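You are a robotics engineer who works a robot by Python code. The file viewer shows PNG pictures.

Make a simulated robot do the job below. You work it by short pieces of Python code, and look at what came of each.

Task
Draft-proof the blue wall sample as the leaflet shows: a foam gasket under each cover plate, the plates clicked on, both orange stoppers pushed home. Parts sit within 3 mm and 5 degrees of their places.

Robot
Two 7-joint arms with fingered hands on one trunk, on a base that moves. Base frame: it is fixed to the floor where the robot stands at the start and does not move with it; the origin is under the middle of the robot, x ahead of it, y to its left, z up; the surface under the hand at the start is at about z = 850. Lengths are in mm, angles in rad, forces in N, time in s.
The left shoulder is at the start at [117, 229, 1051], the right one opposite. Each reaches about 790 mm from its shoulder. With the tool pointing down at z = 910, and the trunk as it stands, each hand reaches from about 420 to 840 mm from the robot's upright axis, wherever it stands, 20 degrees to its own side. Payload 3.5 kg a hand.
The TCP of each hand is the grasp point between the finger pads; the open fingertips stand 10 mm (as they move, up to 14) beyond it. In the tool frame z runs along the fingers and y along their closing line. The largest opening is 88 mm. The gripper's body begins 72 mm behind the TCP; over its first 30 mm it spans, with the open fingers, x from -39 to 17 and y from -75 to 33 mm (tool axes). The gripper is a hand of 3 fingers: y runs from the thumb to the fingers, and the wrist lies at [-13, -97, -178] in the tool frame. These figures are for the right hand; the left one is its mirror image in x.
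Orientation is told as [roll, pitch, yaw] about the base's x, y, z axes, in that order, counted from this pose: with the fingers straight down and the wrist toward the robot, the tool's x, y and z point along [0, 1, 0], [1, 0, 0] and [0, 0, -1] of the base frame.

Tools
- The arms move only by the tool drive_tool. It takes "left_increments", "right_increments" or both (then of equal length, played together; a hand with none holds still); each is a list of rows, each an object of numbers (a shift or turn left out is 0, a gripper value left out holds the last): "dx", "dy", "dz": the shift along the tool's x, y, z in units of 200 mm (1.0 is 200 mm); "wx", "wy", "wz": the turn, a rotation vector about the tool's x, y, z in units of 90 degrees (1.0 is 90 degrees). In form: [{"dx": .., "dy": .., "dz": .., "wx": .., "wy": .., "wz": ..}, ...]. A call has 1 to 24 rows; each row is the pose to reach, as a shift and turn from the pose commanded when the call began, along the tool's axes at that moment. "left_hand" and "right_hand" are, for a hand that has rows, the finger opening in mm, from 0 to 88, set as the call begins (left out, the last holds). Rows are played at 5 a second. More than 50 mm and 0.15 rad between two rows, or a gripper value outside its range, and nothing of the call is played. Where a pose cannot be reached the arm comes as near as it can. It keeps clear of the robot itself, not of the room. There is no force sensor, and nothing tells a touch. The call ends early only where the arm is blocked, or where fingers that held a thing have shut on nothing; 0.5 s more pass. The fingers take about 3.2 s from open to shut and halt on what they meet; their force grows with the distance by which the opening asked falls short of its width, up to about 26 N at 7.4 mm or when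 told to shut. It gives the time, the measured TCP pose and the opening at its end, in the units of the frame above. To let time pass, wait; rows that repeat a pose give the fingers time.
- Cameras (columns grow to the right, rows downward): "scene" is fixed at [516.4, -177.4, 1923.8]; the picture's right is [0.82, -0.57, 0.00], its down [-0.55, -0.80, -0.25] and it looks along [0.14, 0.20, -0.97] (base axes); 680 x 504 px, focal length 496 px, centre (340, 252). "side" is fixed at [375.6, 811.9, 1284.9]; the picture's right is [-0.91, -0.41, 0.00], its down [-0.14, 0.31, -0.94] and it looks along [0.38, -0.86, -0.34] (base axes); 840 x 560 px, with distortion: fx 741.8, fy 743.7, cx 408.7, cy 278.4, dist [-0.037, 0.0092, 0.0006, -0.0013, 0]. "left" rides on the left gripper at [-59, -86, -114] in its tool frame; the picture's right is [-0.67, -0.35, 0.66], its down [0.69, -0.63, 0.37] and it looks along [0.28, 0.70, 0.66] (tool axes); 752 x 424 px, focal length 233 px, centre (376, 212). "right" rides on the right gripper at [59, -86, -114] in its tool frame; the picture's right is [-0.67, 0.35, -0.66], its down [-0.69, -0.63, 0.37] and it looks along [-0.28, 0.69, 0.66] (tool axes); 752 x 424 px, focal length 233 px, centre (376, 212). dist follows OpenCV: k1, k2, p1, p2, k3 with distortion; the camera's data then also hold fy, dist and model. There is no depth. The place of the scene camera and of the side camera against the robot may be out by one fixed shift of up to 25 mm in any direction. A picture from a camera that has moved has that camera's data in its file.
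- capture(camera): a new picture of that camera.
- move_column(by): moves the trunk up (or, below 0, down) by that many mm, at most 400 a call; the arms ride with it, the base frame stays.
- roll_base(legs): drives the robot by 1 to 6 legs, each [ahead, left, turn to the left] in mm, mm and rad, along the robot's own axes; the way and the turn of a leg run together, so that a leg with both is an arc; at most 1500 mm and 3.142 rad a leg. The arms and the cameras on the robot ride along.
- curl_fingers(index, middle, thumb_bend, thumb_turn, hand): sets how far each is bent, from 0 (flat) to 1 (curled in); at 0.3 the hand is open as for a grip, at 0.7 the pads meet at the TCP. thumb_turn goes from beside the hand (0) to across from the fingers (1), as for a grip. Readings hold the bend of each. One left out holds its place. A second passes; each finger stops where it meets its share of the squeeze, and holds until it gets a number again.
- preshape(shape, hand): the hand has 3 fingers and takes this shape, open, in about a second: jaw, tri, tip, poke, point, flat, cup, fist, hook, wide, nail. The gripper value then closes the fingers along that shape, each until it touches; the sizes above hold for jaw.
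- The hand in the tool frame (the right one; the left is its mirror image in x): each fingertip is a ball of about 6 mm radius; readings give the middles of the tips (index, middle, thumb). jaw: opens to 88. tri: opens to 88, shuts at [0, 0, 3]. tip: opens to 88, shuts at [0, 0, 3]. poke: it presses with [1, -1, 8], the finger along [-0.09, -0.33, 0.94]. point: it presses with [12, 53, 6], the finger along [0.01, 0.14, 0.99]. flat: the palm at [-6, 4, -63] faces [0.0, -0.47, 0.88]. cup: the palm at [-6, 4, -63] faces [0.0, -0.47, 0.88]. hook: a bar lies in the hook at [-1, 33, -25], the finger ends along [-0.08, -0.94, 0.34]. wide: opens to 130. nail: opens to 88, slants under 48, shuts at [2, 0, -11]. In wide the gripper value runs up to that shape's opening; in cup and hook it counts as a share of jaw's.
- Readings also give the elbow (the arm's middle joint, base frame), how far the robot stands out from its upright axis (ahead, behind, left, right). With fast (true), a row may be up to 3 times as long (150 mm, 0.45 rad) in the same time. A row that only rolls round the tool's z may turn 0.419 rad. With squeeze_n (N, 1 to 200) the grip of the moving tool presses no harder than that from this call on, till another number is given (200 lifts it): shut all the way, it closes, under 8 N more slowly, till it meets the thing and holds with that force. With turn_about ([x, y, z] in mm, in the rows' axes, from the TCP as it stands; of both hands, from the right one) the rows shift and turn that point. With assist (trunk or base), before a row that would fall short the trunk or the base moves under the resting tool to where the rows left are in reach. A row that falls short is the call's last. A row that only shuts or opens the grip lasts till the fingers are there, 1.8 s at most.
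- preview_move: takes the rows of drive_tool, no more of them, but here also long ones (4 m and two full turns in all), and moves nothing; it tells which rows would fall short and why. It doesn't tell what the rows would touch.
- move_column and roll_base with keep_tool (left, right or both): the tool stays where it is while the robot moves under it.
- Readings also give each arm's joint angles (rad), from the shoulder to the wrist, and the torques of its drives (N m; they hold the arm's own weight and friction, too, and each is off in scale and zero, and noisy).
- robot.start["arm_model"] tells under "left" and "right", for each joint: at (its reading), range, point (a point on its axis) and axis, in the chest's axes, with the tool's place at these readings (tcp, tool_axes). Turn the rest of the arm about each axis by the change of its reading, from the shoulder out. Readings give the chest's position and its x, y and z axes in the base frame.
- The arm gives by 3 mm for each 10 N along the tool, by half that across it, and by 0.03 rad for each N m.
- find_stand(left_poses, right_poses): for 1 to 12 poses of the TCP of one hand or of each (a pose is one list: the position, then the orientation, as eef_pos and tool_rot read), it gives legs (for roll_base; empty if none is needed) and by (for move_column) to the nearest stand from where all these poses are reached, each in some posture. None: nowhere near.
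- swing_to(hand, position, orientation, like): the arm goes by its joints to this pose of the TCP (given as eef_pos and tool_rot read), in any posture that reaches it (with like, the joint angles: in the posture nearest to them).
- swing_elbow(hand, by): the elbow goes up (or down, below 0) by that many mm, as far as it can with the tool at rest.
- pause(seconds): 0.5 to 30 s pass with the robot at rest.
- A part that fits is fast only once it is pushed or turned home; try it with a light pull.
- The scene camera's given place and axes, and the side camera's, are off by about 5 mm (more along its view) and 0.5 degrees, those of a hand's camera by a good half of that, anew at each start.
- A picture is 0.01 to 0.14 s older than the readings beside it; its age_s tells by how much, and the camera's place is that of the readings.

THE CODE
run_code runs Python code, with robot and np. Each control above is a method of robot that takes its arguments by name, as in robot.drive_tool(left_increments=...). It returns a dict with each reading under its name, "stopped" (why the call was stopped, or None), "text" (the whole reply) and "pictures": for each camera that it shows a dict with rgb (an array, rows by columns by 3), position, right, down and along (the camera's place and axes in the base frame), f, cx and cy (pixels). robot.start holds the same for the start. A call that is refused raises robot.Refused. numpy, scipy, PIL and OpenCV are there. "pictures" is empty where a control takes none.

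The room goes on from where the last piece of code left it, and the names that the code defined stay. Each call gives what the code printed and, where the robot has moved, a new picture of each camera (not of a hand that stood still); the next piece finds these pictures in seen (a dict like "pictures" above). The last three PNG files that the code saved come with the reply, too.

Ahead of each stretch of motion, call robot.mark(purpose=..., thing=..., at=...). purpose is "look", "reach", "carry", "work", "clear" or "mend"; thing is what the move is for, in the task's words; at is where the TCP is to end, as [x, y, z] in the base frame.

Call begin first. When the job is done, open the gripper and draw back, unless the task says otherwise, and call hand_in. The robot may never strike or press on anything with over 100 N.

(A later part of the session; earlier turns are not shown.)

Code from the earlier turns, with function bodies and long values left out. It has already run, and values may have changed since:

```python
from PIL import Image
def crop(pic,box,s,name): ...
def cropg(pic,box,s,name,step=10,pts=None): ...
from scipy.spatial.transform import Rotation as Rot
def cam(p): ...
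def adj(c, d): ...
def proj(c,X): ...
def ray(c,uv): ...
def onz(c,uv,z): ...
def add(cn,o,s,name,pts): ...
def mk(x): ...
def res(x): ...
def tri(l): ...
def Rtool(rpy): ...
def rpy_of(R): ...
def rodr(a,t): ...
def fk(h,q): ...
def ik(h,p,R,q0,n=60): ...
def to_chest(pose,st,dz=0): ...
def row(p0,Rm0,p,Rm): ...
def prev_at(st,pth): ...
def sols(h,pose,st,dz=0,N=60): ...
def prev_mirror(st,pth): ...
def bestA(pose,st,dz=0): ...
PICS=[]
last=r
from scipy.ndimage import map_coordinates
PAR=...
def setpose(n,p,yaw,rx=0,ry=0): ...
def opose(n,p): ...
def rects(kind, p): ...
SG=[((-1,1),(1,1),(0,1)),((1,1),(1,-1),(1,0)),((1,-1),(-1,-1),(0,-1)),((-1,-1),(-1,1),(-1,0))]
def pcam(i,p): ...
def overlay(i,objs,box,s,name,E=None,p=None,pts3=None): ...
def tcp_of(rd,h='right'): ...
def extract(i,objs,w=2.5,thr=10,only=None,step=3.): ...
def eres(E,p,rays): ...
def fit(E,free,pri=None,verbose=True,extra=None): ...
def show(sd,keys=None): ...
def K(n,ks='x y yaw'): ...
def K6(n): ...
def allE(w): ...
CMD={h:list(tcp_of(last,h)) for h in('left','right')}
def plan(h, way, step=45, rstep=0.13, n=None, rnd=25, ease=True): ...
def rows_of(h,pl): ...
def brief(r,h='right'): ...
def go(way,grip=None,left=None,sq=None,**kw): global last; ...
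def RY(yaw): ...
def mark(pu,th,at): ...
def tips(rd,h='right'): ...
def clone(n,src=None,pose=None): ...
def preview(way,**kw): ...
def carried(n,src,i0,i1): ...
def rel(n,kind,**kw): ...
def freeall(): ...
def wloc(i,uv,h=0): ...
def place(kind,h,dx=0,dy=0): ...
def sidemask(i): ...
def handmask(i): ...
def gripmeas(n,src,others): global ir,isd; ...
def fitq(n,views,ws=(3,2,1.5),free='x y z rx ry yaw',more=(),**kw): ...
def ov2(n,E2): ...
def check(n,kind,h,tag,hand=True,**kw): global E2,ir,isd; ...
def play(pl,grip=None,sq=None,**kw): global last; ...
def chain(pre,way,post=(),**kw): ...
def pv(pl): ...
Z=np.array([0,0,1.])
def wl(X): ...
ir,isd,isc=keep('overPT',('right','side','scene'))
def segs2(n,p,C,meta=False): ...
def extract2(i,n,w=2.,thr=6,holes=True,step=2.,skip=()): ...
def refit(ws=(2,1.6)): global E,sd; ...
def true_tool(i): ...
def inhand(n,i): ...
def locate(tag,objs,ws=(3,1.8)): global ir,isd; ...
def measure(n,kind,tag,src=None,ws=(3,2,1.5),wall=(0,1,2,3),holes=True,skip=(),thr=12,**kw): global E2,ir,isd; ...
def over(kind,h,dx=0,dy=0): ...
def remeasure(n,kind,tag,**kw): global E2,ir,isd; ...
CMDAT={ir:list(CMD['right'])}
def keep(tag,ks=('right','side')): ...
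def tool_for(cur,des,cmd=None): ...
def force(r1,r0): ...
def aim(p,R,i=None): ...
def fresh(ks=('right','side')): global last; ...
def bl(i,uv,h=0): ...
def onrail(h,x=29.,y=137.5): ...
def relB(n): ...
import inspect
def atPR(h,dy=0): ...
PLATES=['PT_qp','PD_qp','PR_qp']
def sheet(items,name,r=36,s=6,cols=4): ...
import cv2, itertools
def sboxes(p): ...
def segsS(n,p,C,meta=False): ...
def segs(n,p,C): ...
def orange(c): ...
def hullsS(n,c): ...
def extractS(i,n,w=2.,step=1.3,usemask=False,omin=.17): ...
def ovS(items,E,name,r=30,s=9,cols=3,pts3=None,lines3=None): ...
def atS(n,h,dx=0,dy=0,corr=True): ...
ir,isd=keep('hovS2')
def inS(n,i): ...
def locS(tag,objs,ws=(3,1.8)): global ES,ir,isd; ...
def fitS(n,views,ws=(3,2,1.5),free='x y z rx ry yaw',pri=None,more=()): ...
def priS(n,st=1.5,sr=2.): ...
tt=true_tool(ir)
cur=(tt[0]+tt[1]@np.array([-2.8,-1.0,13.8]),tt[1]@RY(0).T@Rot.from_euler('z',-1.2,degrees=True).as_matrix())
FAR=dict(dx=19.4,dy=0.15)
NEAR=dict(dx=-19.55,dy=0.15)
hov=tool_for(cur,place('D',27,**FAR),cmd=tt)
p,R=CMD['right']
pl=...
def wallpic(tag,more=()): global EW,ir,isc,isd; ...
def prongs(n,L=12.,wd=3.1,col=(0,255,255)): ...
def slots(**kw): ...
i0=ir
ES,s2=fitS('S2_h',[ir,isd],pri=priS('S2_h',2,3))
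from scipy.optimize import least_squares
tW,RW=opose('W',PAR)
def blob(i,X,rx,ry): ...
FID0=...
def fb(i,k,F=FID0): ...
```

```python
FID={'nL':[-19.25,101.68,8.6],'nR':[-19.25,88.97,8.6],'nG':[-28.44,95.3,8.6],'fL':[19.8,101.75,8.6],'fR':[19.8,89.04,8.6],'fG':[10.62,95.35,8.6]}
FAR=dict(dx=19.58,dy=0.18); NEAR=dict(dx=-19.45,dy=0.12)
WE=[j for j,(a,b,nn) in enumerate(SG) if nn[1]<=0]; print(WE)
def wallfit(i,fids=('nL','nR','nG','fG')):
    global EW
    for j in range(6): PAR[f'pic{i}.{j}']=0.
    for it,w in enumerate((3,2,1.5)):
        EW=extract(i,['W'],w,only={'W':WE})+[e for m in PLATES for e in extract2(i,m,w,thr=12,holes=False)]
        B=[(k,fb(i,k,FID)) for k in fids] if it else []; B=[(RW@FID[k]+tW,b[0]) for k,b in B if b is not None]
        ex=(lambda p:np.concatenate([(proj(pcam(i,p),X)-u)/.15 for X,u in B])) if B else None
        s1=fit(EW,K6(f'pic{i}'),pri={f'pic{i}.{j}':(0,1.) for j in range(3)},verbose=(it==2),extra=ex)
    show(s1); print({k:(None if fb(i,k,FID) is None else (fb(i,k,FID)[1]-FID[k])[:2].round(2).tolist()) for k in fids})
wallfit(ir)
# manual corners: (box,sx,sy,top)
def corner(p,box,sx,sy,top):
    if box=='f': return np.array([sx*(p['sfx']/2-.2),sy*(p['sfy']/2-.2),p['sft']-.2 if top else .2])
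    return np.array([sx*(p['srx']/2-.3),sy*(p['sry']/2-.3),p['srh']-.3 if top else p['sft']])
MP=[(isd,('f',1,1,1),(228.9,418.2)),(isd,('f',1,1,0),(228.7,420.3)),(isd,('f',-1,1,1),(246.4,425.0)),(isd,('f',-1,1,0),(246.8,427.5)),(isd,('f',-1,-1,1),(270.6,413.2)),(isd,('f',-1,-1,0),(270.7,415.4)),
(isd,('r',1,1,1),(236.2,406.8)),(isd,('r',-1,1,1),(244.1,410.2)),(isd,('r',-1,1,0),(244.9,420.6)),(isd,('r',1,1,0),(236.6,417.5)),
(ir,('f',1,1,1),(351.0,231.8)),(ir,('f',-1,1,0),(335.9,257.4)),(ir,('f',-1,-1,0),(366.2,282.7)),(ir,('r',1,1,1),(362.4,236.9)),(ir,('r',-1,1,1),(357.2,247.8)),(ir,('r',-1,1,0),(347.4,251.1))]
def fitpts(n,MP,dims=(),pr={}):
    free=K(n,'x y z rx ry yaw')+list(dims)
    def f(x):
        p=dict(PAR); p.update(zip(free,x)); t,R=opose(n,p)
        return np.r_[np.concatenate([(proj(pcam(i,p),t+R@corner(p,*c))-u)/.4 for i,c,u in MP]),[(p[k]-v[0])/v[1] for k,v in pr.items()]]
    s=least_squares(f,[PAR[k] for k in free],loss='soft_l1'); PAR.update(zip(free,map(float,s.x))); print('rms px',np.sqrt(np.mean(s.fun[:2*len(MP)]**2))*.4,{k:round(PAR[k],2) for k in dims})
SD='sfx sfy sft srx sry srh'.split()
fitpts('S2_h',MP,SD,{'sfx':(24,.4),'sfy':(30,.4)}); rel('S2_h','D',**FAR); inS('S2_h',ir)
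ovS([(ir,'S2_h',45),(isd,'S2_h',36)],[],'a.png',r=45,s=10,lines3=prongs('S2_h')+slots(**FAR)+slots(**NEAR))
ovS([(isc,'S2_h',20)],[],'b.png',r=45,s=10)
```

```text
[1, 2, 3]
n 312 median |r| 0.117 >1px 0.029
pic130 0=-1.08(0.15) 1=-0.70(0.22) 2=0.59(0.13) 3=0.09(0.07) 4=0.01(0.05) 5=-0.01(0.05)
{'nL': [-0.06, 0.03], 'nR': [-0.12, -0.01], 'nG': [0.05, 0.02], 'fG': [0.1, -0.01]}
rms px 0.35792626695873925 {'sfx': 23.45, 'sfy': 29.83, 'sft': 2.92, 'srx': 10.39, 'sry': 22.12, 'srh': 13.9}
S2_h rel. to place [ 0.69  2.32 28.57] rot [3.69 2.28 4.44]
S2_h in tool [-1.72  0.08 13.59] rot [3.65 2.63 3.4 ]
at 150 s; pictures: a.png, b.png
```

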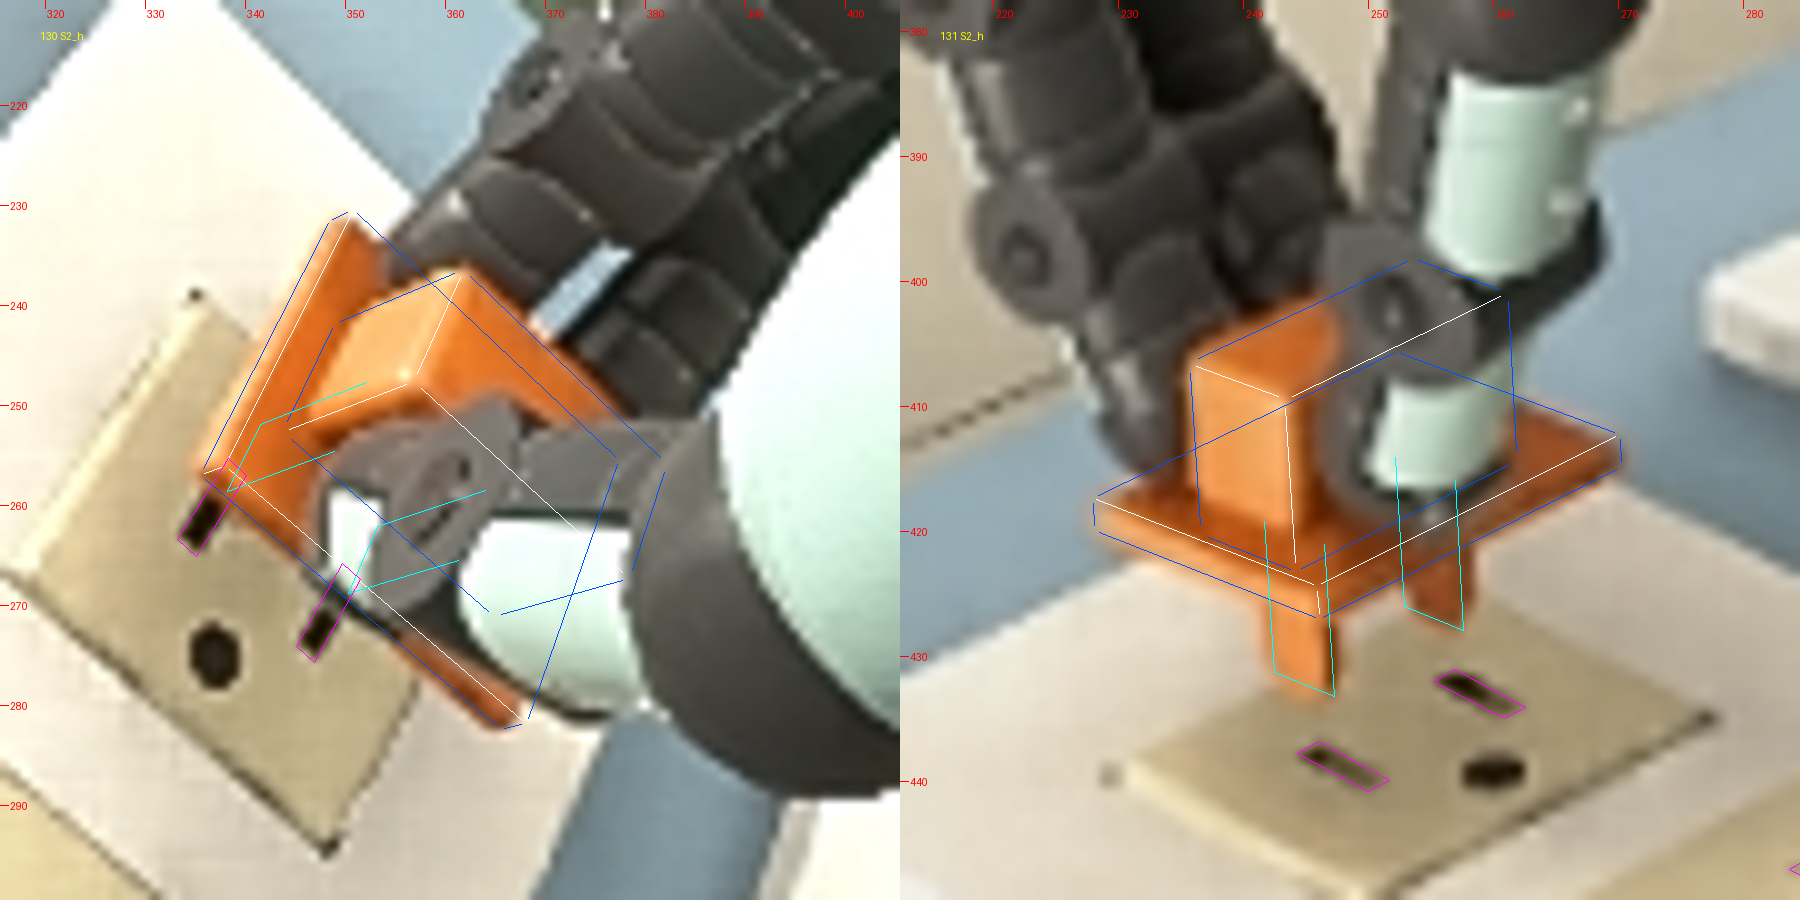

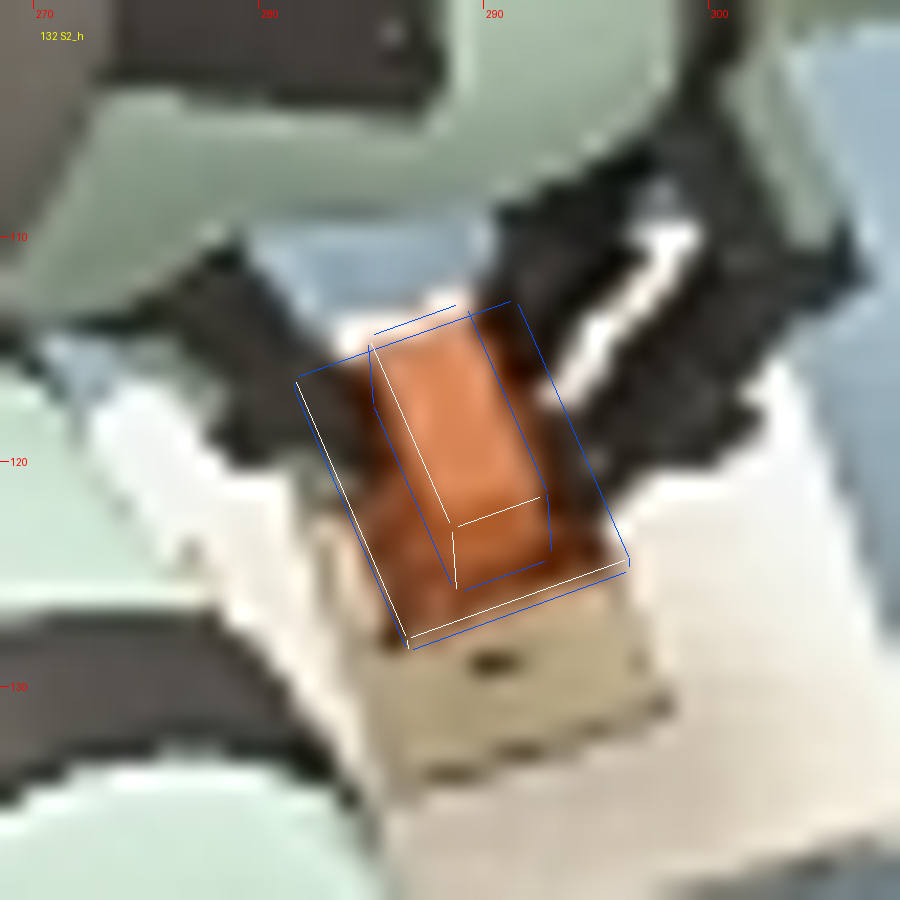

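```python
from scipy.spatial import ConvexHull
from scipy.ndimage import gaussian_filter, binary_dilation
import time
PAR.update(sfx=24.,sfy=30.,sft=3.,srx=11.,sry=22.,srh=14.5,srr=1.2,sfr=1.0,spl=12.,spw=6.3,spt=1.6)
_D=np.array([[1,0,0],[0,1,0],[0,0,1],[1,1,0],[1,0,1],[0,1,1],[1,1,1]],float); _D/=np.linalg.norm(_D,axis=1)[:,None]
_SG=np.array([s for s in itertools.product((-1,1),repeat=3) for _ in range(7)],float); _DD=np.tile(_D,(8,1))*_SG
_H=ConvexHull(_SG*3+_DD); _F={}
for sx,eq in zip(_H.simplices,_H.equations): _F.setdefault(tuple(eq[:3].round(4)+0.),set()).update(sx)
FACES=[]
for nn,ix in _F.items():
    nn=np.array(nn); ix=np.array(sorted(ix)); P=(_SG*3+_DD)[ix]; P=P-P.mean(0); a=P[0]/np.linalg.norm(P[0]); b=np.cross(nn,a); FACES.append((nn,ix[np.argsort(np.arctan2(P@b,P@a))]))
FN=np.array([f[0] for f in FACES]); FW=np.c_[FN[:,0]**2,FN[:,1]**2,np.clip(FN[:,2],0,None)**2]+1e-6; FW/=FW.sum(1)[:,None]
def sparts(p): return [(np.array([0,y,(1.5-p['spl'])/2]),np.array([p['spw'],p['spt'],p['spl']+1.5])/2,np.array([1.5,.5,1.5])) for y in(-6.35,6.35)]+[(np.array([0,0,p['sft']/2]),np.array([p['sfx'],p['sfy'],p['sft']])/2,p['sfr']),(np.array([0,0,p['srh']/2]),np.array([p['srx'],p['sry'],p['srh']])/2,p['srr'])]
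SS_=12
def render(n,p,c,box):
    t,R=opose(n,p); Cl=R.T@(c['C']-t); W,H=box[2]-box[0],box[3]-box[1]; lab=np.zeros((H*SS_,W*SS_),np.int32); LUT=[np.r_[np.zeros(12),1]]
    ps=list(enumerate(sparts(p)))
    if Cl[1]<0: ps[0],ps[1]=ps[1],ps[0]
    for k,(cc,h,r) in ps:
        V=cc+_SG*(h-r)+_DD*r
        if k==3: V[:,2]=np.maximum(V[:,2],p['sft'])
        U=np.round(((proj(c,V@R.T+t)-box[:2])*SS_-.5)*16).astype(np.int32)
        for f,(nn,ix) in enumerate(FACES):
            if nn@(Cl-V[ix[0]])<=0 or (k==3 and nn[2]<-.01): continue
            v=np.zeros(13); v[3*k:3*k+3]=FW[f]; LUT.append(v); cv2.fillConvexPoly(lab,U[ix],len(LUT)-1,shift=4)
    pix=(np.arange(H*SS_)[:,None]//SS_*W+np.arange(W*SS_)[None]//SS_); L=len(LUT)
    return (np.bincount((pix*L+lab).ravel(),minlength=H*W*L).reshape(H*W,L)@np.array(LUT)/SS_**2).reshape(H,W,13)
def hats(H,W,s):
    a=np.clip(1-abs(np.arange(H)[:,None]-np.arange(0,H+s-1,s)[None])/s,0,None); b=np.clip(1-abs(np.arange(W)[:,None]-np.arange(0,W+s-1,s)[None])/s,0,None)
    return np.einsum('ia,jb->ijab',a,b).reshape(H*W,-1)
BLUR={'right':(.42,.9),'side':(.55,1.0),'scene':(.42,.9)}
def synth(obs,free,pri={},iters=7,name=None,verbose=True,other=()):
    D=[]
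    for i,n in obs:
        c=pcam(i,PAR); t,R=opose(n,PAR); U=np.concatenate([proj(c,(cc+_SG*h)@R.T+t) for cc,h,r in sparts(PAR)]); im=PICS[i][2]['rgb']
        box=np.r_[np.maximum(U.min(0)-5,0),np.minimum(U.max(0)+6,im.shape[1::-1])].astype(int); I=im[box[1]:box[3],box[0]:box[2]].astype(float)
        D.append(dict(i=i,n=n,c=c,box=box,I=I,ch=[I@[.3,.59,.11],I@[1,-1.35,.35]],B=hats(*I.shape[:2],6),rw=[1,1]))
    x=np.array([PAR[k] for k in free]); st=np.array([1.2 if k.split('.')[-1] in('rx','ry','yaw') else .25 for k in free])
    def rend(q,p):
        if SINK is not None:
            t,R=opose(q['n'],p); p=dict(p); p['spl']=float(np.clip(t[2]-SINK(q['n']),-1,p['spl']))
        return render(q['n'],p,q['c'],q['box'])
    for it in range(iters):
        p=dict(PAR); p.update(zip(free,x)); Hh=np.zeros((len(x),)*2); g=np.zeros(len(x)); cost=0
        for q in D:
            A0=rend(q,p); al=1-A0[...,12]; H,W=al.shape
            occ=binary_dilation((gaussian_filter(al,1.)>.88)&(q['ch'][1]<24),iterations=2 if PICS[q['i']][1]!='scene' else 1)
            use=binary_dilation(al>.05,iterations=3)&~occ; q['use']=use; m=use.ravel(); dA={}
            for j,k in enumerate(free):
                if '.' in k and not k.startswith(q['n']+'.'): continue
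                pa=dict(p); pb=dict(p); pa[k]+=st[j]; pb[k]-=st[j]; dA[j]=(rend(q,pa)-rend(q,pb))/(2*st[j])
            q['fit']=[]
            for ci,(sg,noise) in enumerate(zip(BLUR[PICS[q['i']][1]],(9.,9.))):
                bl_=lambda a:gaussian_filter(a,(sg,sg,0)).reshape(H*W,13)[m]
                A=bl_(A0); B=q['B'][m]; M=np.concatenate([A,(A[:,:,None]*B[:,None,:]).reshape(len(A),-1)],1); nb=B.shape[1]
                lam=np.r_[np.full(13,1/80. if ci==0 else 1/20.),np.repeat([1/(16. if ci==0 else 7.)]*12+[1/(70. if ci==0 else 8.)],nb)]; mu=np.r_[[130. if ci==0 else 75.]*12,130. if ci==0 else 0.,np.zeros(13*nb)]
                act=M.sum(0)>.05; Ma=M[:,act]; y=q['ch'][ci].ravel()[m]; w=np.ones(len(y))/noise
                for _ in range(3):
                    Mw=Ma*w[:,None]; N=Mw.T@Mw+np.diag(lam[act]**2); co=mu[act]+np.linalg.solve(N,Mw.T@((y-Ma@mu[act])*w)); r=y-Ma@co; w=1/noise/np.sqrt(1+(r/(1.3*noise))**2)
                Mw=Ma*w[:,None]; N=Mw.T@Mw+np.diag(lam[act]**2)
                full=mu.copy(); full[act]=co; col=full[:13]+B@full[13:].reshape(13,nb).T
                J=np.zeros((len(y),len(x)))
                for j,a in dA.items(): J[:,j]=(bl_(a)*col).sum(1)*w
                MJ=Mw.T@J; Hh+=(J.T@J-MJ.T@np.linalg.solve(N,MJ))/4; g+=J.T@(r*w)/4; cost+=np.log1p((r/(1.3*noise))**2).sum()
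                f=np.zeros(H*W); f[m]=Ma@co; q['fit'].append(f.reshape(H,W))
        for j,k in enumerate(free):
            if k in pri: Hh[j,j]+=pri[k][1]**-2; g[j]+=(pri[k][0]-x[j])/pri[k][1]**2
        dx=np.linalg.solve(Hh+1e-3*np.eye(len(x)),g)*1.5; dx/=max(1,np.max(abs(dx)/st)/3); x=x+dx
        if np.max(abs(dx)/st)<.06: break
    PAR.update(zip(free,map(float,x))); sd=dict(zip(free,np.sqrt(np.diag(np.linalg.inv(Hh+1e-3*np.eye(len(x)))))))
    if verbose: print('iters',it+1,'cost',round(cost),'last step',np.max(abs(dx)/st).round(2)); show(sd)
    if name:
        rows=[]
        for q in D[:4]:
            row=np.concatenate([q['ch'][0],q['fit'][0],128+2*(q['ch'][0]-q['fit'][0])*q['use'],q['ch'][1]*2.5,q['fit'][1]*2.5],1); rows.append(np.array(Image.fromarray(np.clip(row,0,255).astype(np.uint8)).resize((1600,int(1600*row.shape[0]/row.shape[1])),Image.BICUBIC)))
        Image.fromarray(np.concatenate(rows)).save(name)
    return sd
SINK=lambda n:(873.2+1 if n.endswith('_0') else 897.1+8.6)
t0=time.time()
DP={'sfx':(24,.5),'sfy':(30,.5),'sft':(3,.5),'srx':(11,1),'sry':(22,1),'srh':(14.5,1),'srr':(1.2,.4),'sfr':(1,.2),'spl':(12,2),'spw':(6.3,.5)}
sd=synth([(ir,'S2_h'),(isd,'S2_h'),(isc,'S2_h'),(124,'S1_0'),(124,'S2_0'),(126,'S1_0'),(126,'S2_0'),(54,'S2_0'),(105,'S1_0'),(105,'S2_0')],K('S2_h','x y z rx ry yaw')+K('S1_0','x y z yaw')+K('S2_0','x y z yaw')+list(DP),pri=DP,iters=10,name='b.png')
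print(time.time()-t0); rel('S2_h','D',**FAR); inS('S2_h',ir)
ovS([(ir,'S2_h',45),(isd,'S2_h',36)],[],'a.png',r=45,s=10,lines3=prongs('S2_h',PAR['spl'])+slots(**FAR)+slots(**NEAR))
```

```text
iters 10 cost 4526 last step 0.16
S2_h x=735.38(0.08) y=344.44(0.09) z=925.42(0.12) rx=2.77(0.29) ry=2.80(0.37) yaw=-12.49(0.24)
S1_0 x=651.01(0.02) y=-431.83(0.06) z=873.37(0.14) yaw=-18.01(0.10)
S2_0 x=726.87(0.04) y=-456.52(0.07) z=873.27(0.11) yaw=-17.98(0.21)
dims sfx=23.65(0.06) sfy=29.48(0.08) sft=3.18(0.09) srx=11.44(0.08) sry=20.99(0.07) srh=14.95(0.09) srr=1.09(0.10) sfr=0.78(0.08) spl=11.74(0.23) spw=6.87(0.26)
21.09163808822632
S2_h rel. to place [ 0.21  2.71 28.3 ] rot [2.77 2.8  3.34]
S2_h in tool [-1.31 -0.39 13.86] rot [2.73 3.15 2.3 ]
at 150 s; pictures: b.png, a.png
```

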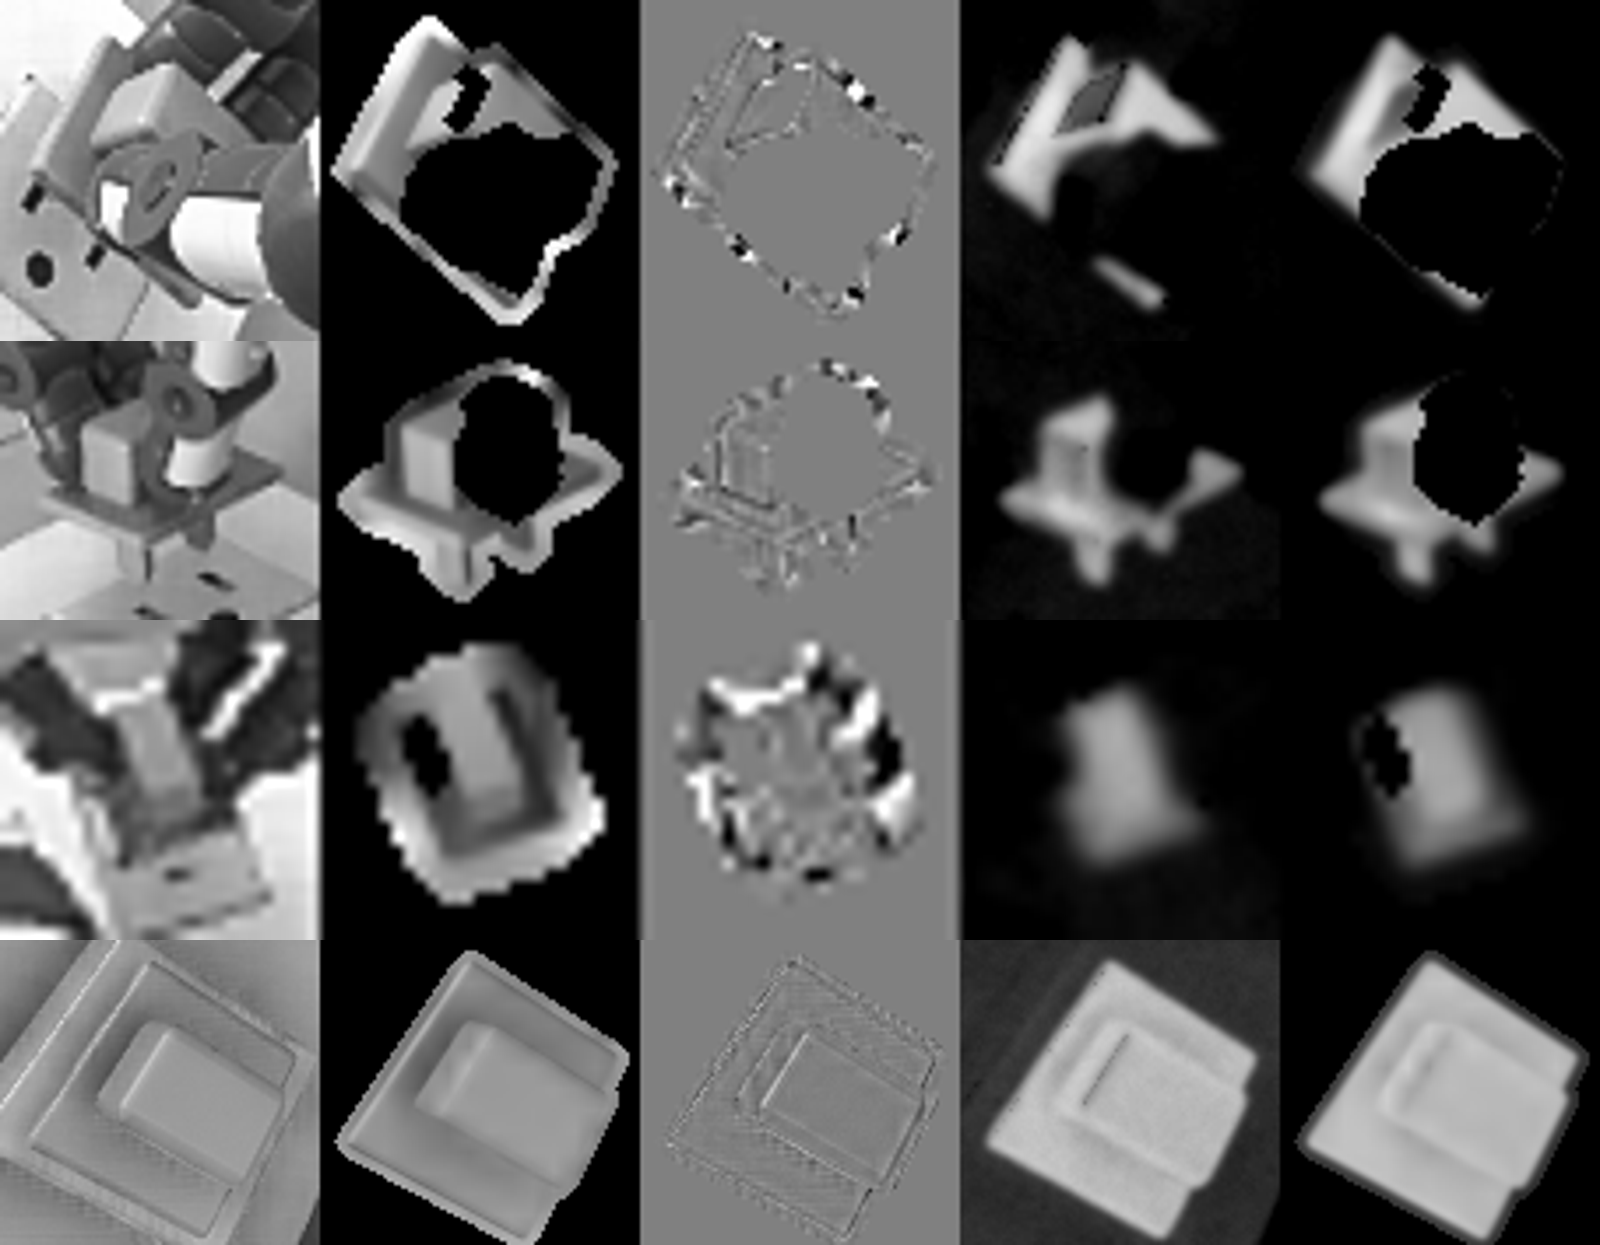

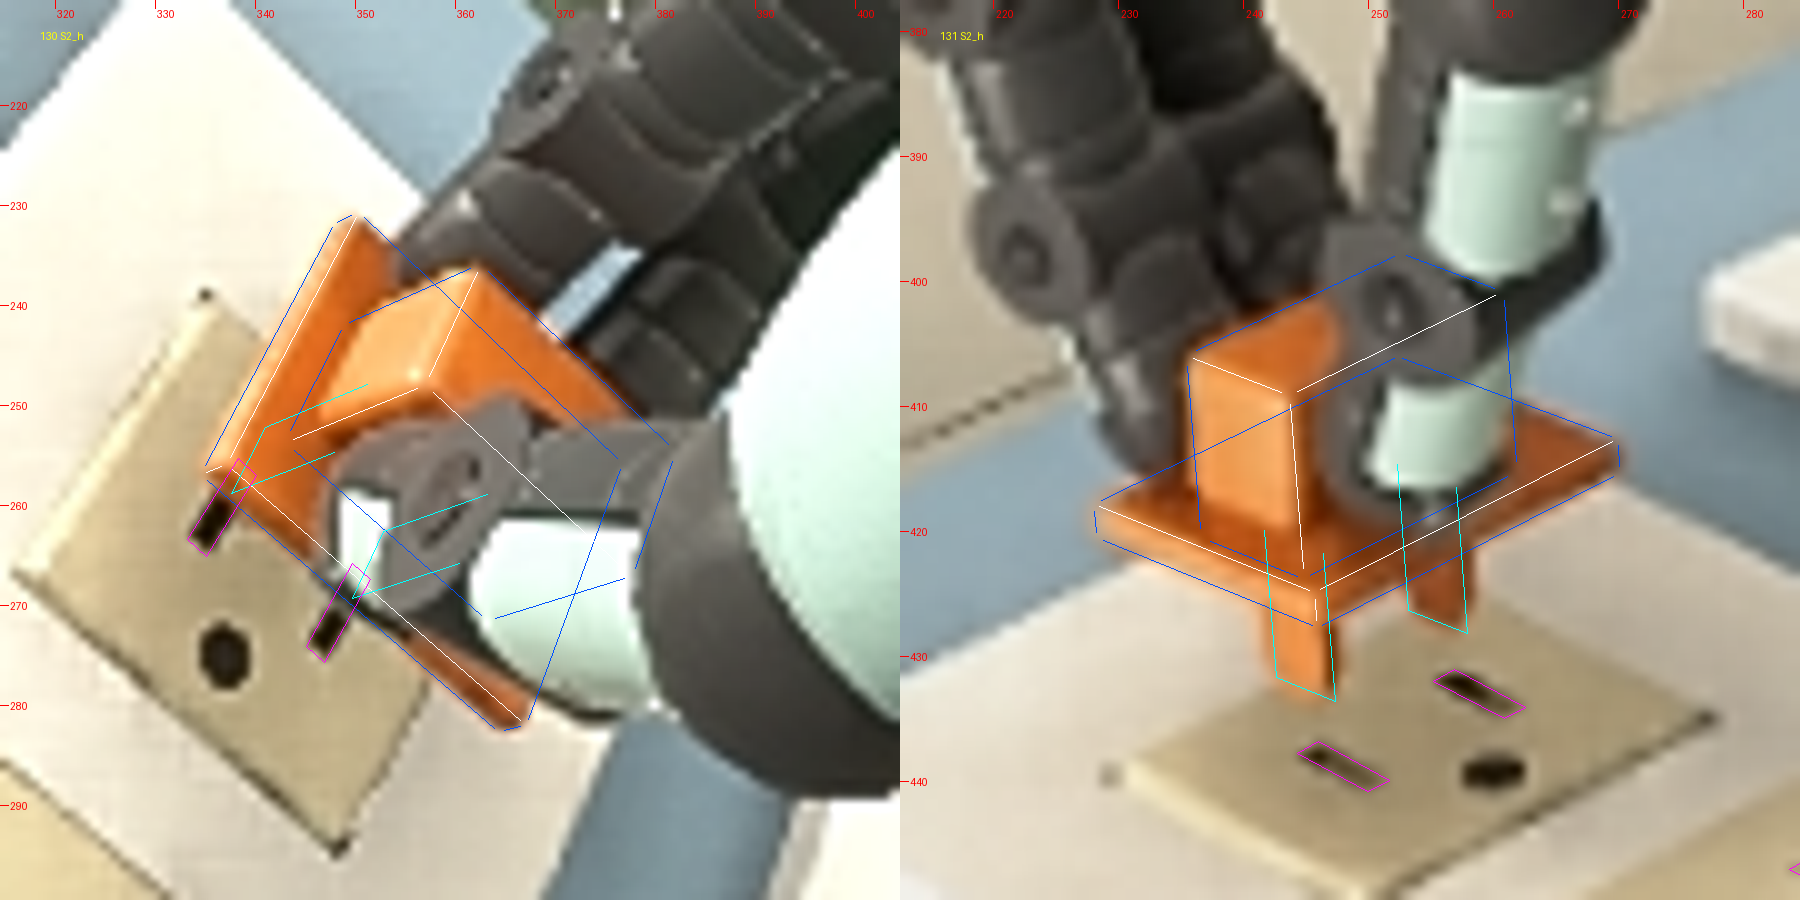

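```python
src=inspect.getsource(synth).replace("(q['ch'][1]<24),","(q['ch'][1]<24)&~((q['I'][...,0]>240)&(q['I'][...,0]-q['I'][...,2]>85)),"); exec(src); SYNTH_SRC=src
cur=opose('S2_h',PAR); IFREE=ir; r0=last
pl=[tool_for(cur,place('D',h,FAR['dx'],FAR['dy']+0.4)) for h in (26,23)]
if pv(pl+[tool_for(cur,place('D',0,**FAR))]): r=play(pl); force(r,r0)
```

```text
3 every row is in reach
t 151.1 stopped None pos [735.2 341.9 933.3] rpy [ -2.81  -3.27 -17.7 ] err [ 0.52 -1.01  0.68] [-0.25 -0.31  0.13] w 6.1 tips [[5.0, 8.9, 3.7], [-8.4, 9.9, 4.2], [0.9, -10.2, 2.2]] 
   q [2.18, 0.183, -1.447, 1.049, 1.977, -2.171, 2.545] tau [14.63, 5.36, 4.58, -1.69, -0.44, -0.27, 0.04] elbow [591.5, 81.7, 1112.9] chest [240.9, 126.9, 1031.4]
force on hand [-0.72 -0.38  0.58]
at 151 s; pictures: scene, right, side
```

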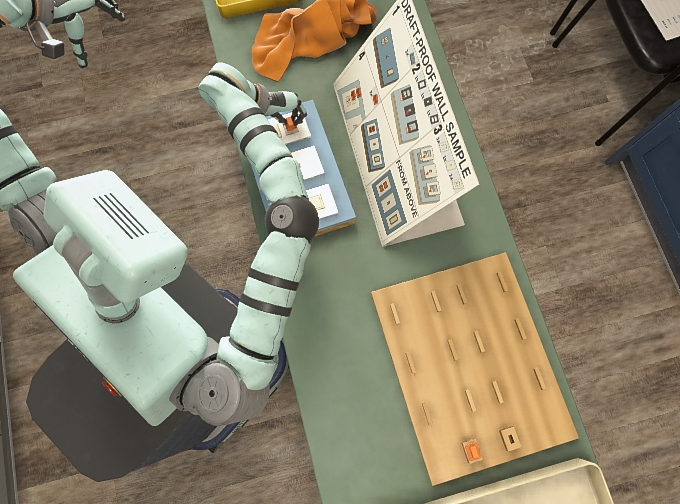

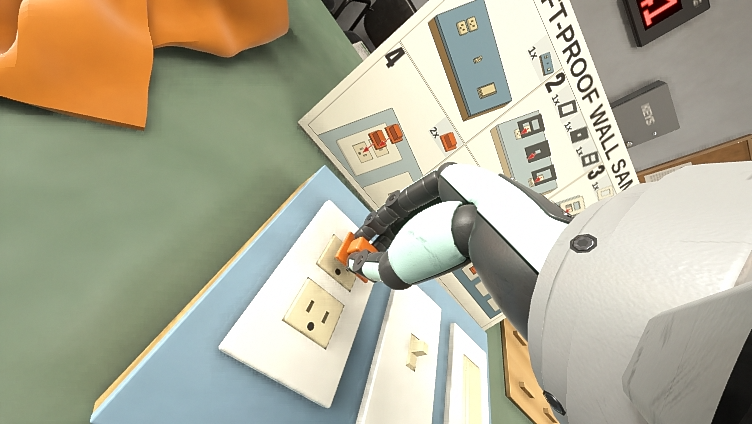

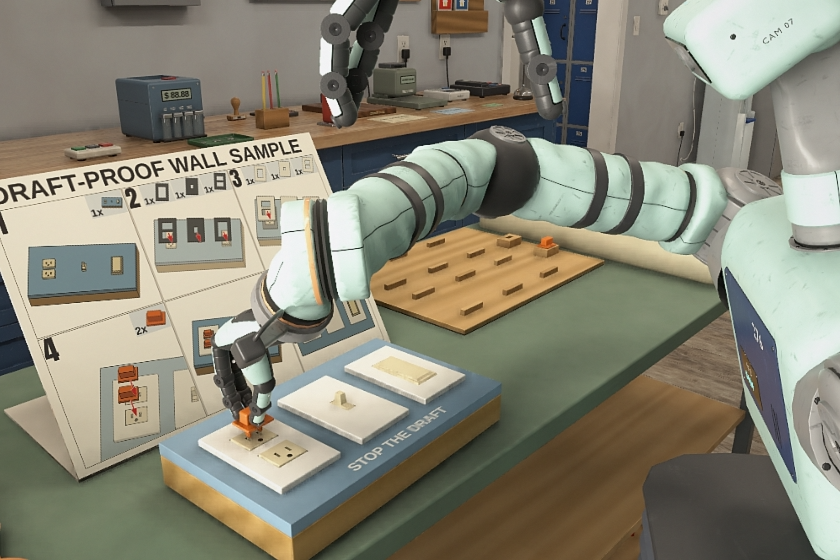

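```python
def measS(n,tag,PL,fids=('nL','nR','nG','fG'),carry=True,scene=True):
    global ir,isd,isc
    i0=ir; ir,isd,isc=keep(tag,('right','side','scene')); wallfit(ir,fids)
    if carry: carried(n,n,i0,ir); print('carried:',end=' '); rel(n,'D',**PL)
    synth([(ir,n),(isd,n)]+([(isc,n)] if scene else []),K(n,'x y z rx ry yaw'),pri=priS(n,2,4),iters=12)
    rel(n,'D',**PL); inS(n,ir); t,R=opose(n,PAR); print('prong tips rel. to slots',RW.T@(t-12*R[:,2]-place('D',8.6,**PL)[0]),'TCP',RW.T@(true_tool(ir)[0]-place('D',0,**PL)[0]))
    ovS([(ir,n,45),(isd,n,36)],[],'a.png',r=45,s=9,lines3=prongs(n,12)+slots(**FAR)+slots(**NEAR))
measS('S2_h','lowS2',FAR)
```

```text
n 298 median |r| 0.095 >1px 0.034
pic133 0=-0.14(0.20) 1=-1.36(0.23) 2=0.66(0.17) 3=0.03(0.07) 4=-0.01(0.07) 5=0.02(0.05)
{'nL': [-0.14, 0.01], 'nR': [-0.1, -0.0], 'nG': [0.06, 0.03], 'fG': [0.17, -0.05]}
carried: S2_h rel. to place [ 0.93 -1.27 21.86] rot [-0.21  0.12  0.18]
iters 8 cost 1417 last step 0.05
S2_h x=735.06(0.09) y=340.40(0.11) z=918.92(0.12) rx=-0.08(0.28) ry=0.27(0.41) yaw=-15.51(0.25)
S2_h rel. to place [ 0.99 -1.26 21.8 ] rot [-0.08  0.27  0.33]
S2_h in tool [-1.29 -0.33 13.93] rot [2.86 3.3  2.46]
prong tips rel. to slots [ 0.94 -1.28  1.2 ] TCP [ 0.64  0.73 35.64]
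at 151 s; pictures: a.png
```

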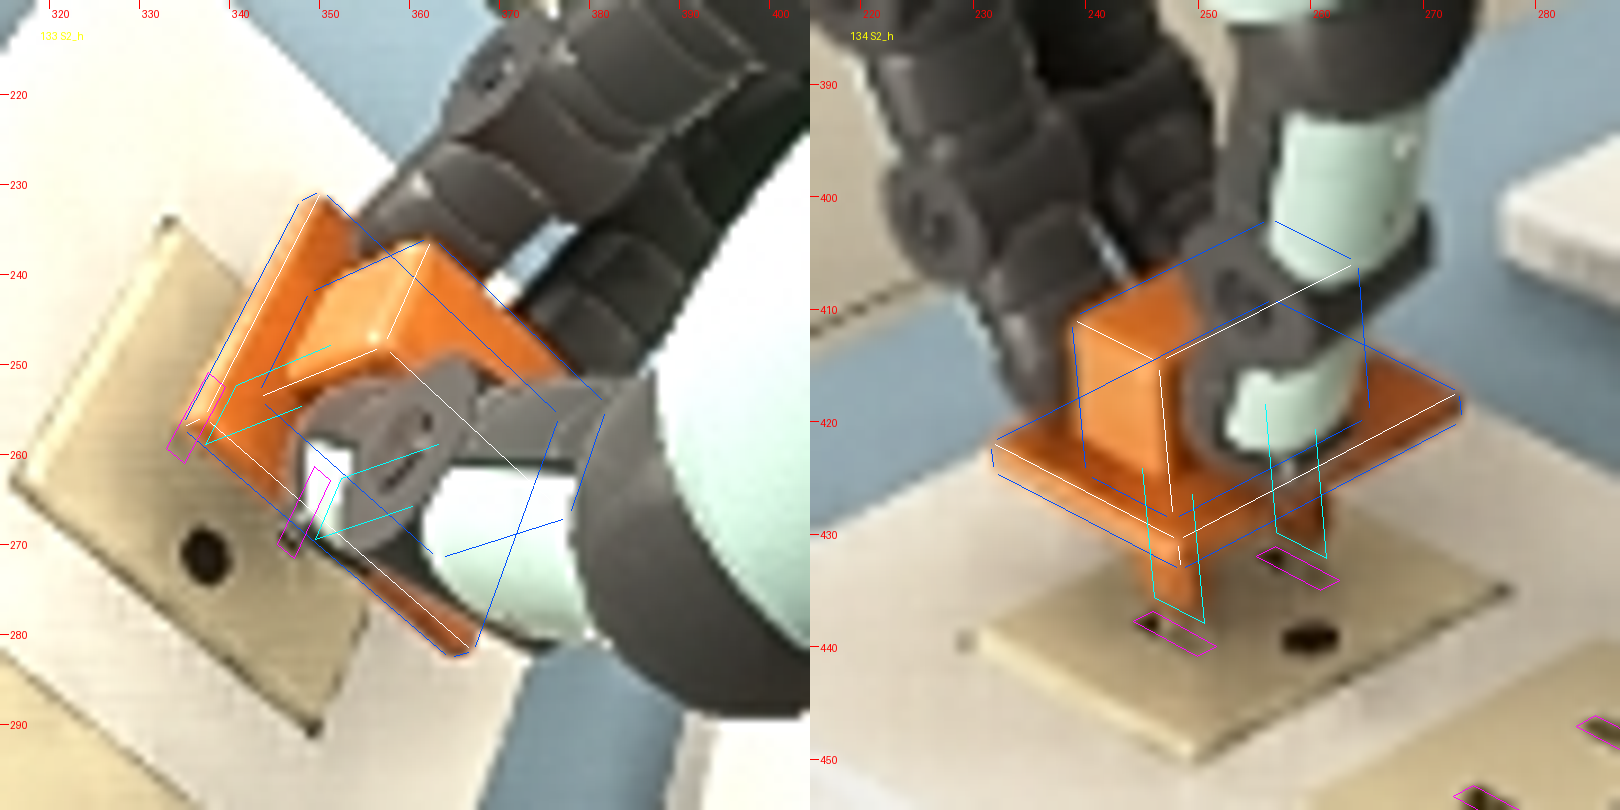

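```python
cur=opose('S2_h',PAR); IFREE=ir; rF=last; CF=(cur,CMDAT[ir])
def st(h,PL,ex=0,ey=0): return tool_for(CF[0],place('D',h,PL['dx']+ex,PL['dy']+ey),cmd=CF[1])
mark('work','first orange stopper',st(8.6,FAR)[0])
r=play([st(h,FAR,0.15,-0.15) for h in (21.7,21,19.5,18)]); force(r,rF)
```

```text
t 152.4 stopped None pos [733.9 343.8 928.1] rpy [ -2.46  -3.38 -18.16] err [-0.22 -0.4  -0.72] [ 0.04 -0.23  0.02] w 6.1 tips [[5.0, 8.9, 3.7], [-8.4, 9.9, 4.2], [0.9, -10.2, 2.2]] 
   q [2.176, 0.18, -1.454, 1.051, 1.972, -2.164, 2.56] tau [14.37, 5.5, 4.67, -1.45, -0.44, -0.29, 0.05] elbow [592.2, 82.7, 1112.1] chest [240.9, 127.0, 1031.4]
force on hand [0.12 0.35 0.2 ]
at 152 s; pictures: scene, right, side
```

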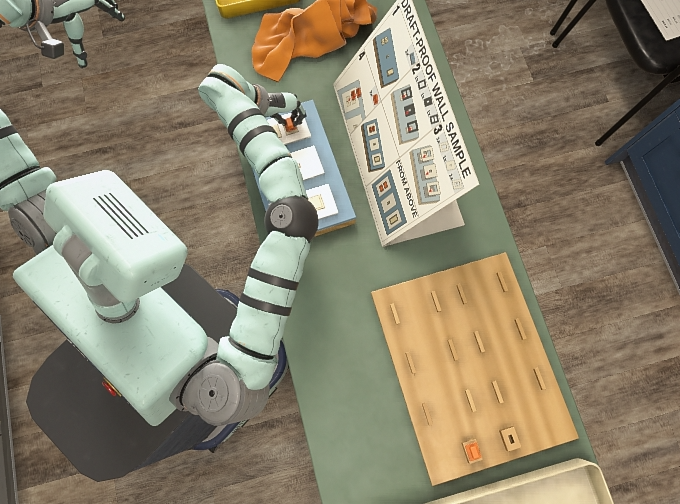

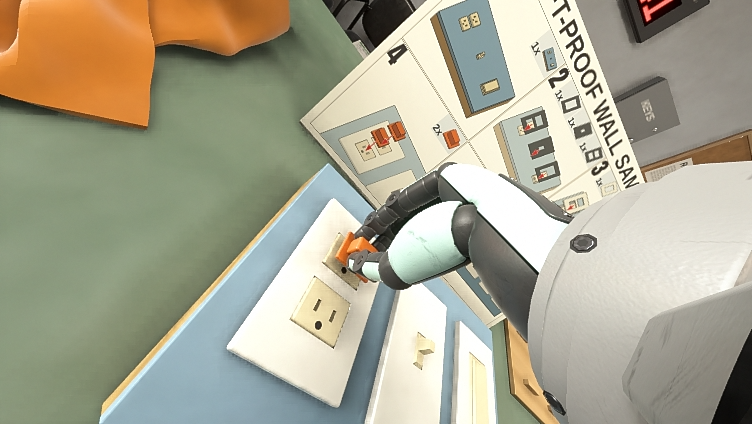

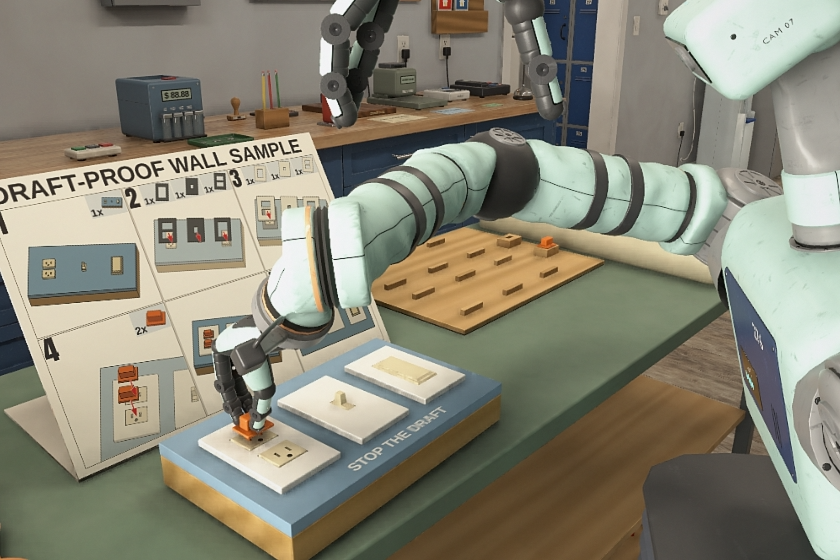

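```python
measS('S2_h','inS2',FAR)
```

```text
n 240 median |r| 0.12 >1px 0.05
pic136 0=-1.26(0.24) 1=-0.83(0.25) 2=-0.55(0.26) 3=0.07(0.07) 4=-0.03(0.08) 5=-0.04(0.06)
{'nL': [-0.09, 0.03], 'nR': [-0.05, -0.02], 'nG': [0.1, -0.01], 'fG': None}
carried: S2_h rel. to place [-0.31  0.19 17.47] rot [ 0.35  0.18 -0.15]
iters 4 cost 1325 last step 0.05
S2_h x=734.21(0.09) y=342.18(0.11) z=914.48(0.12) rx=0.47(0.30) ry=0.10(0.39) yaw=-15.93(0.27)
S2_h rel. to place [-0.3   0.23 17.36] rot [ 0.47  0.1  -0.09]
S2_h in tool [-1.25 -0.33 14.04] rot [2.98 3.21 2.51]
prong tips rel. to slots [-0.33  0.32 -3.24] TCP [-0.68  2.07 31.33]
at 152 s; pictures: a.png
```

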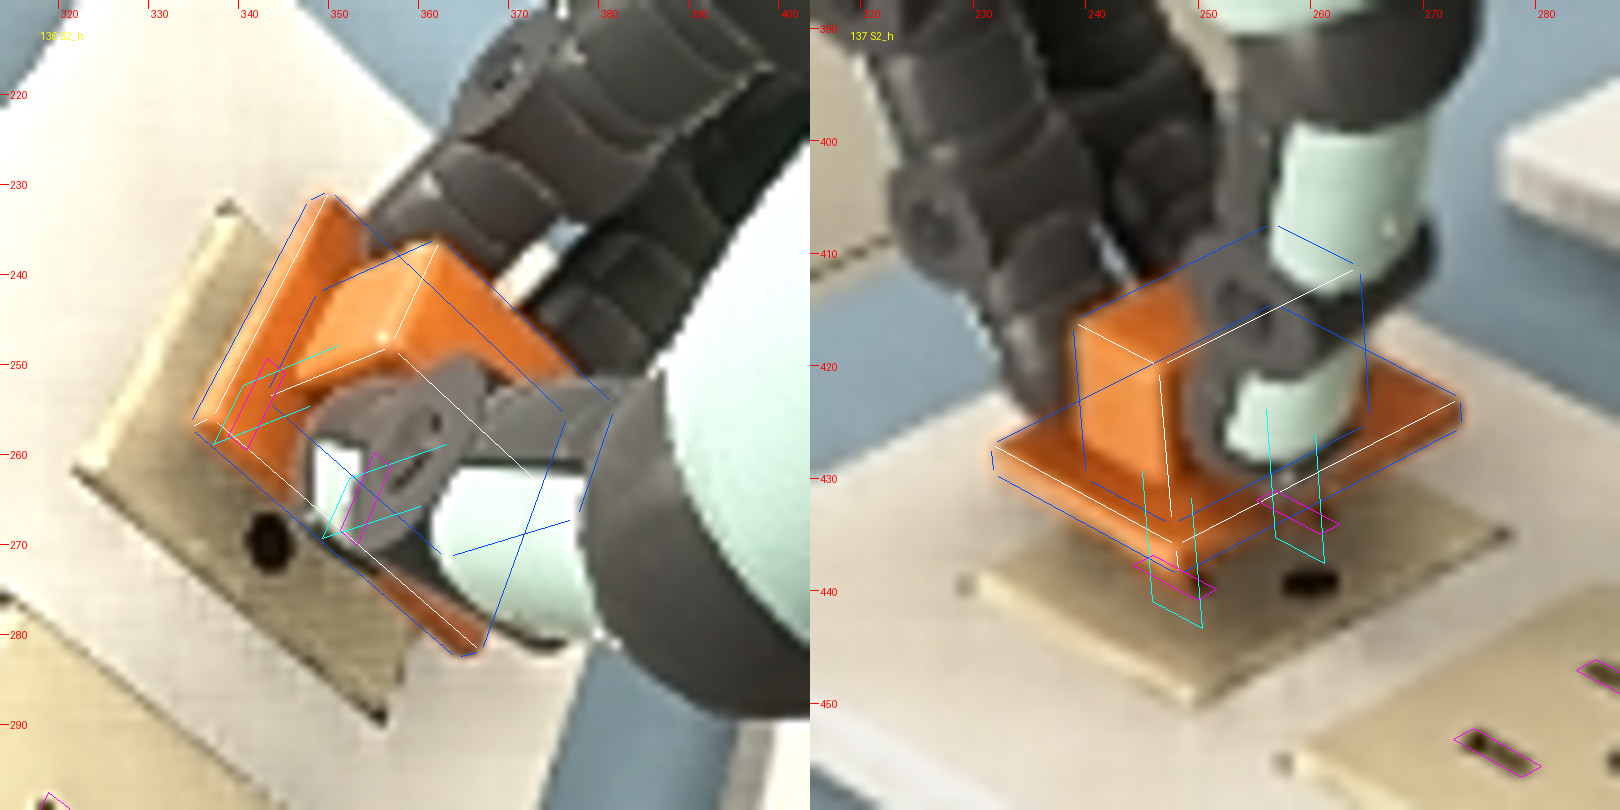

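```python
r=play([st(h,FAR,0.2,-0.2) for h in (15,12,9,6,3.5)]); force(r,rF)
```

```text
t 153.7 stopped None pos [734.2 343.8 920.7] rpy [ -2.18  -3.5  -18.22] err [ 0.05 -0.34  6.38] [ 0.27 -0.43 -0.02] w 7.0 tips [[4.8, 9.1, 4.7], [-8.4, 9.9, 4.2], [0.9, -10.2, 2.2]] 
   q [2.159, 0.175, -1.461, 1.058, 1.95, -2.149, 2.564] tau [7.29, 3.38, 2.25, 0.34, 1.33, 0.54, -0.17] elbow [592.4, 81.6, 1106.2] chest [238.9, 126.1, 1031.9]
force on hand [ 2.16  3.81 13.35]
at 154 s; pictures: scene, right, side
```

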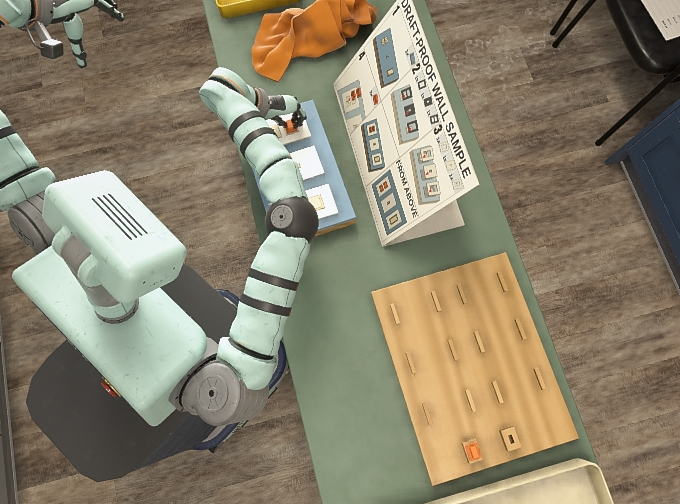

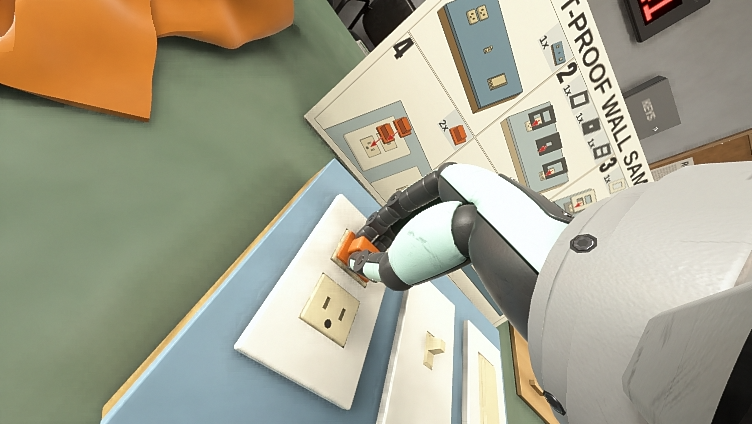

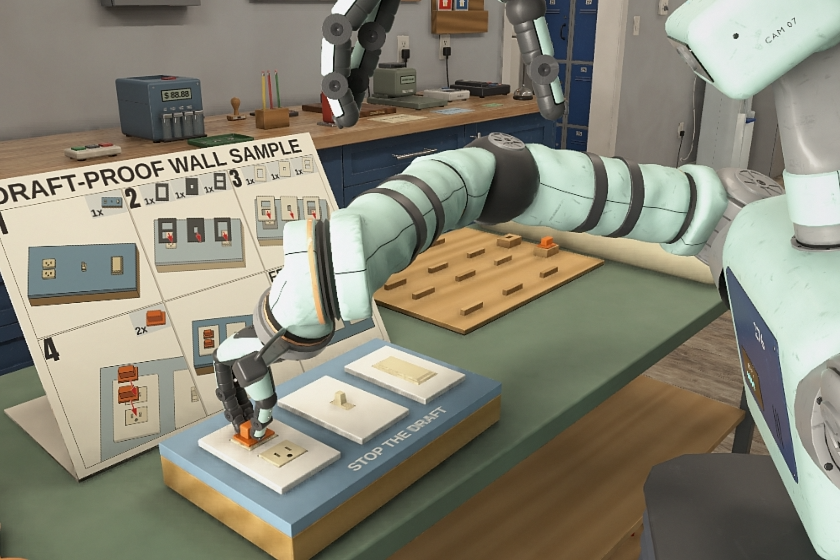

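```python
measS('S2_h','pushS2',FAR,fids=('nL','nR','nG'))
```

```text
n 255 median |r| 0.116 >1px 0.039
pic139 0=-0.66(0.22) 1=-0.67(0.24) 2=0.24(0.27) 3=0.00(0.07) 4=0.01(0.08) 5=0.04(0.05)
{'nL': [-0.06, -0.0], 'nR': [-0.09, -0.01], 'nG': [0.1, 0.03]}
carried: S2_h rel. to place [-0.59  0.45  8.34] rot [ 0.56 -0.17 -0.04]
iters 6 cost 1269 last step 0.05
S2_h x=734.28(0.10) y=342.36(0.13) z=905.80(0.13) rx=1.36(0.35) ry=1.17(0.41) yaw=-15.87(0.31)
S2_h rel. to place [-0.29  0.41  8.68] rot [ 1.36  1.17 -0.03]
S2_h in tool [-1.29 -0.02 13.72] rot [3.78 4.55 2.57]
prong tips rel. to slots [ -0.54   0.7  -11.92] TCP [-1.03  2.28 22.32]
at 154 s; pictures: a.png
```

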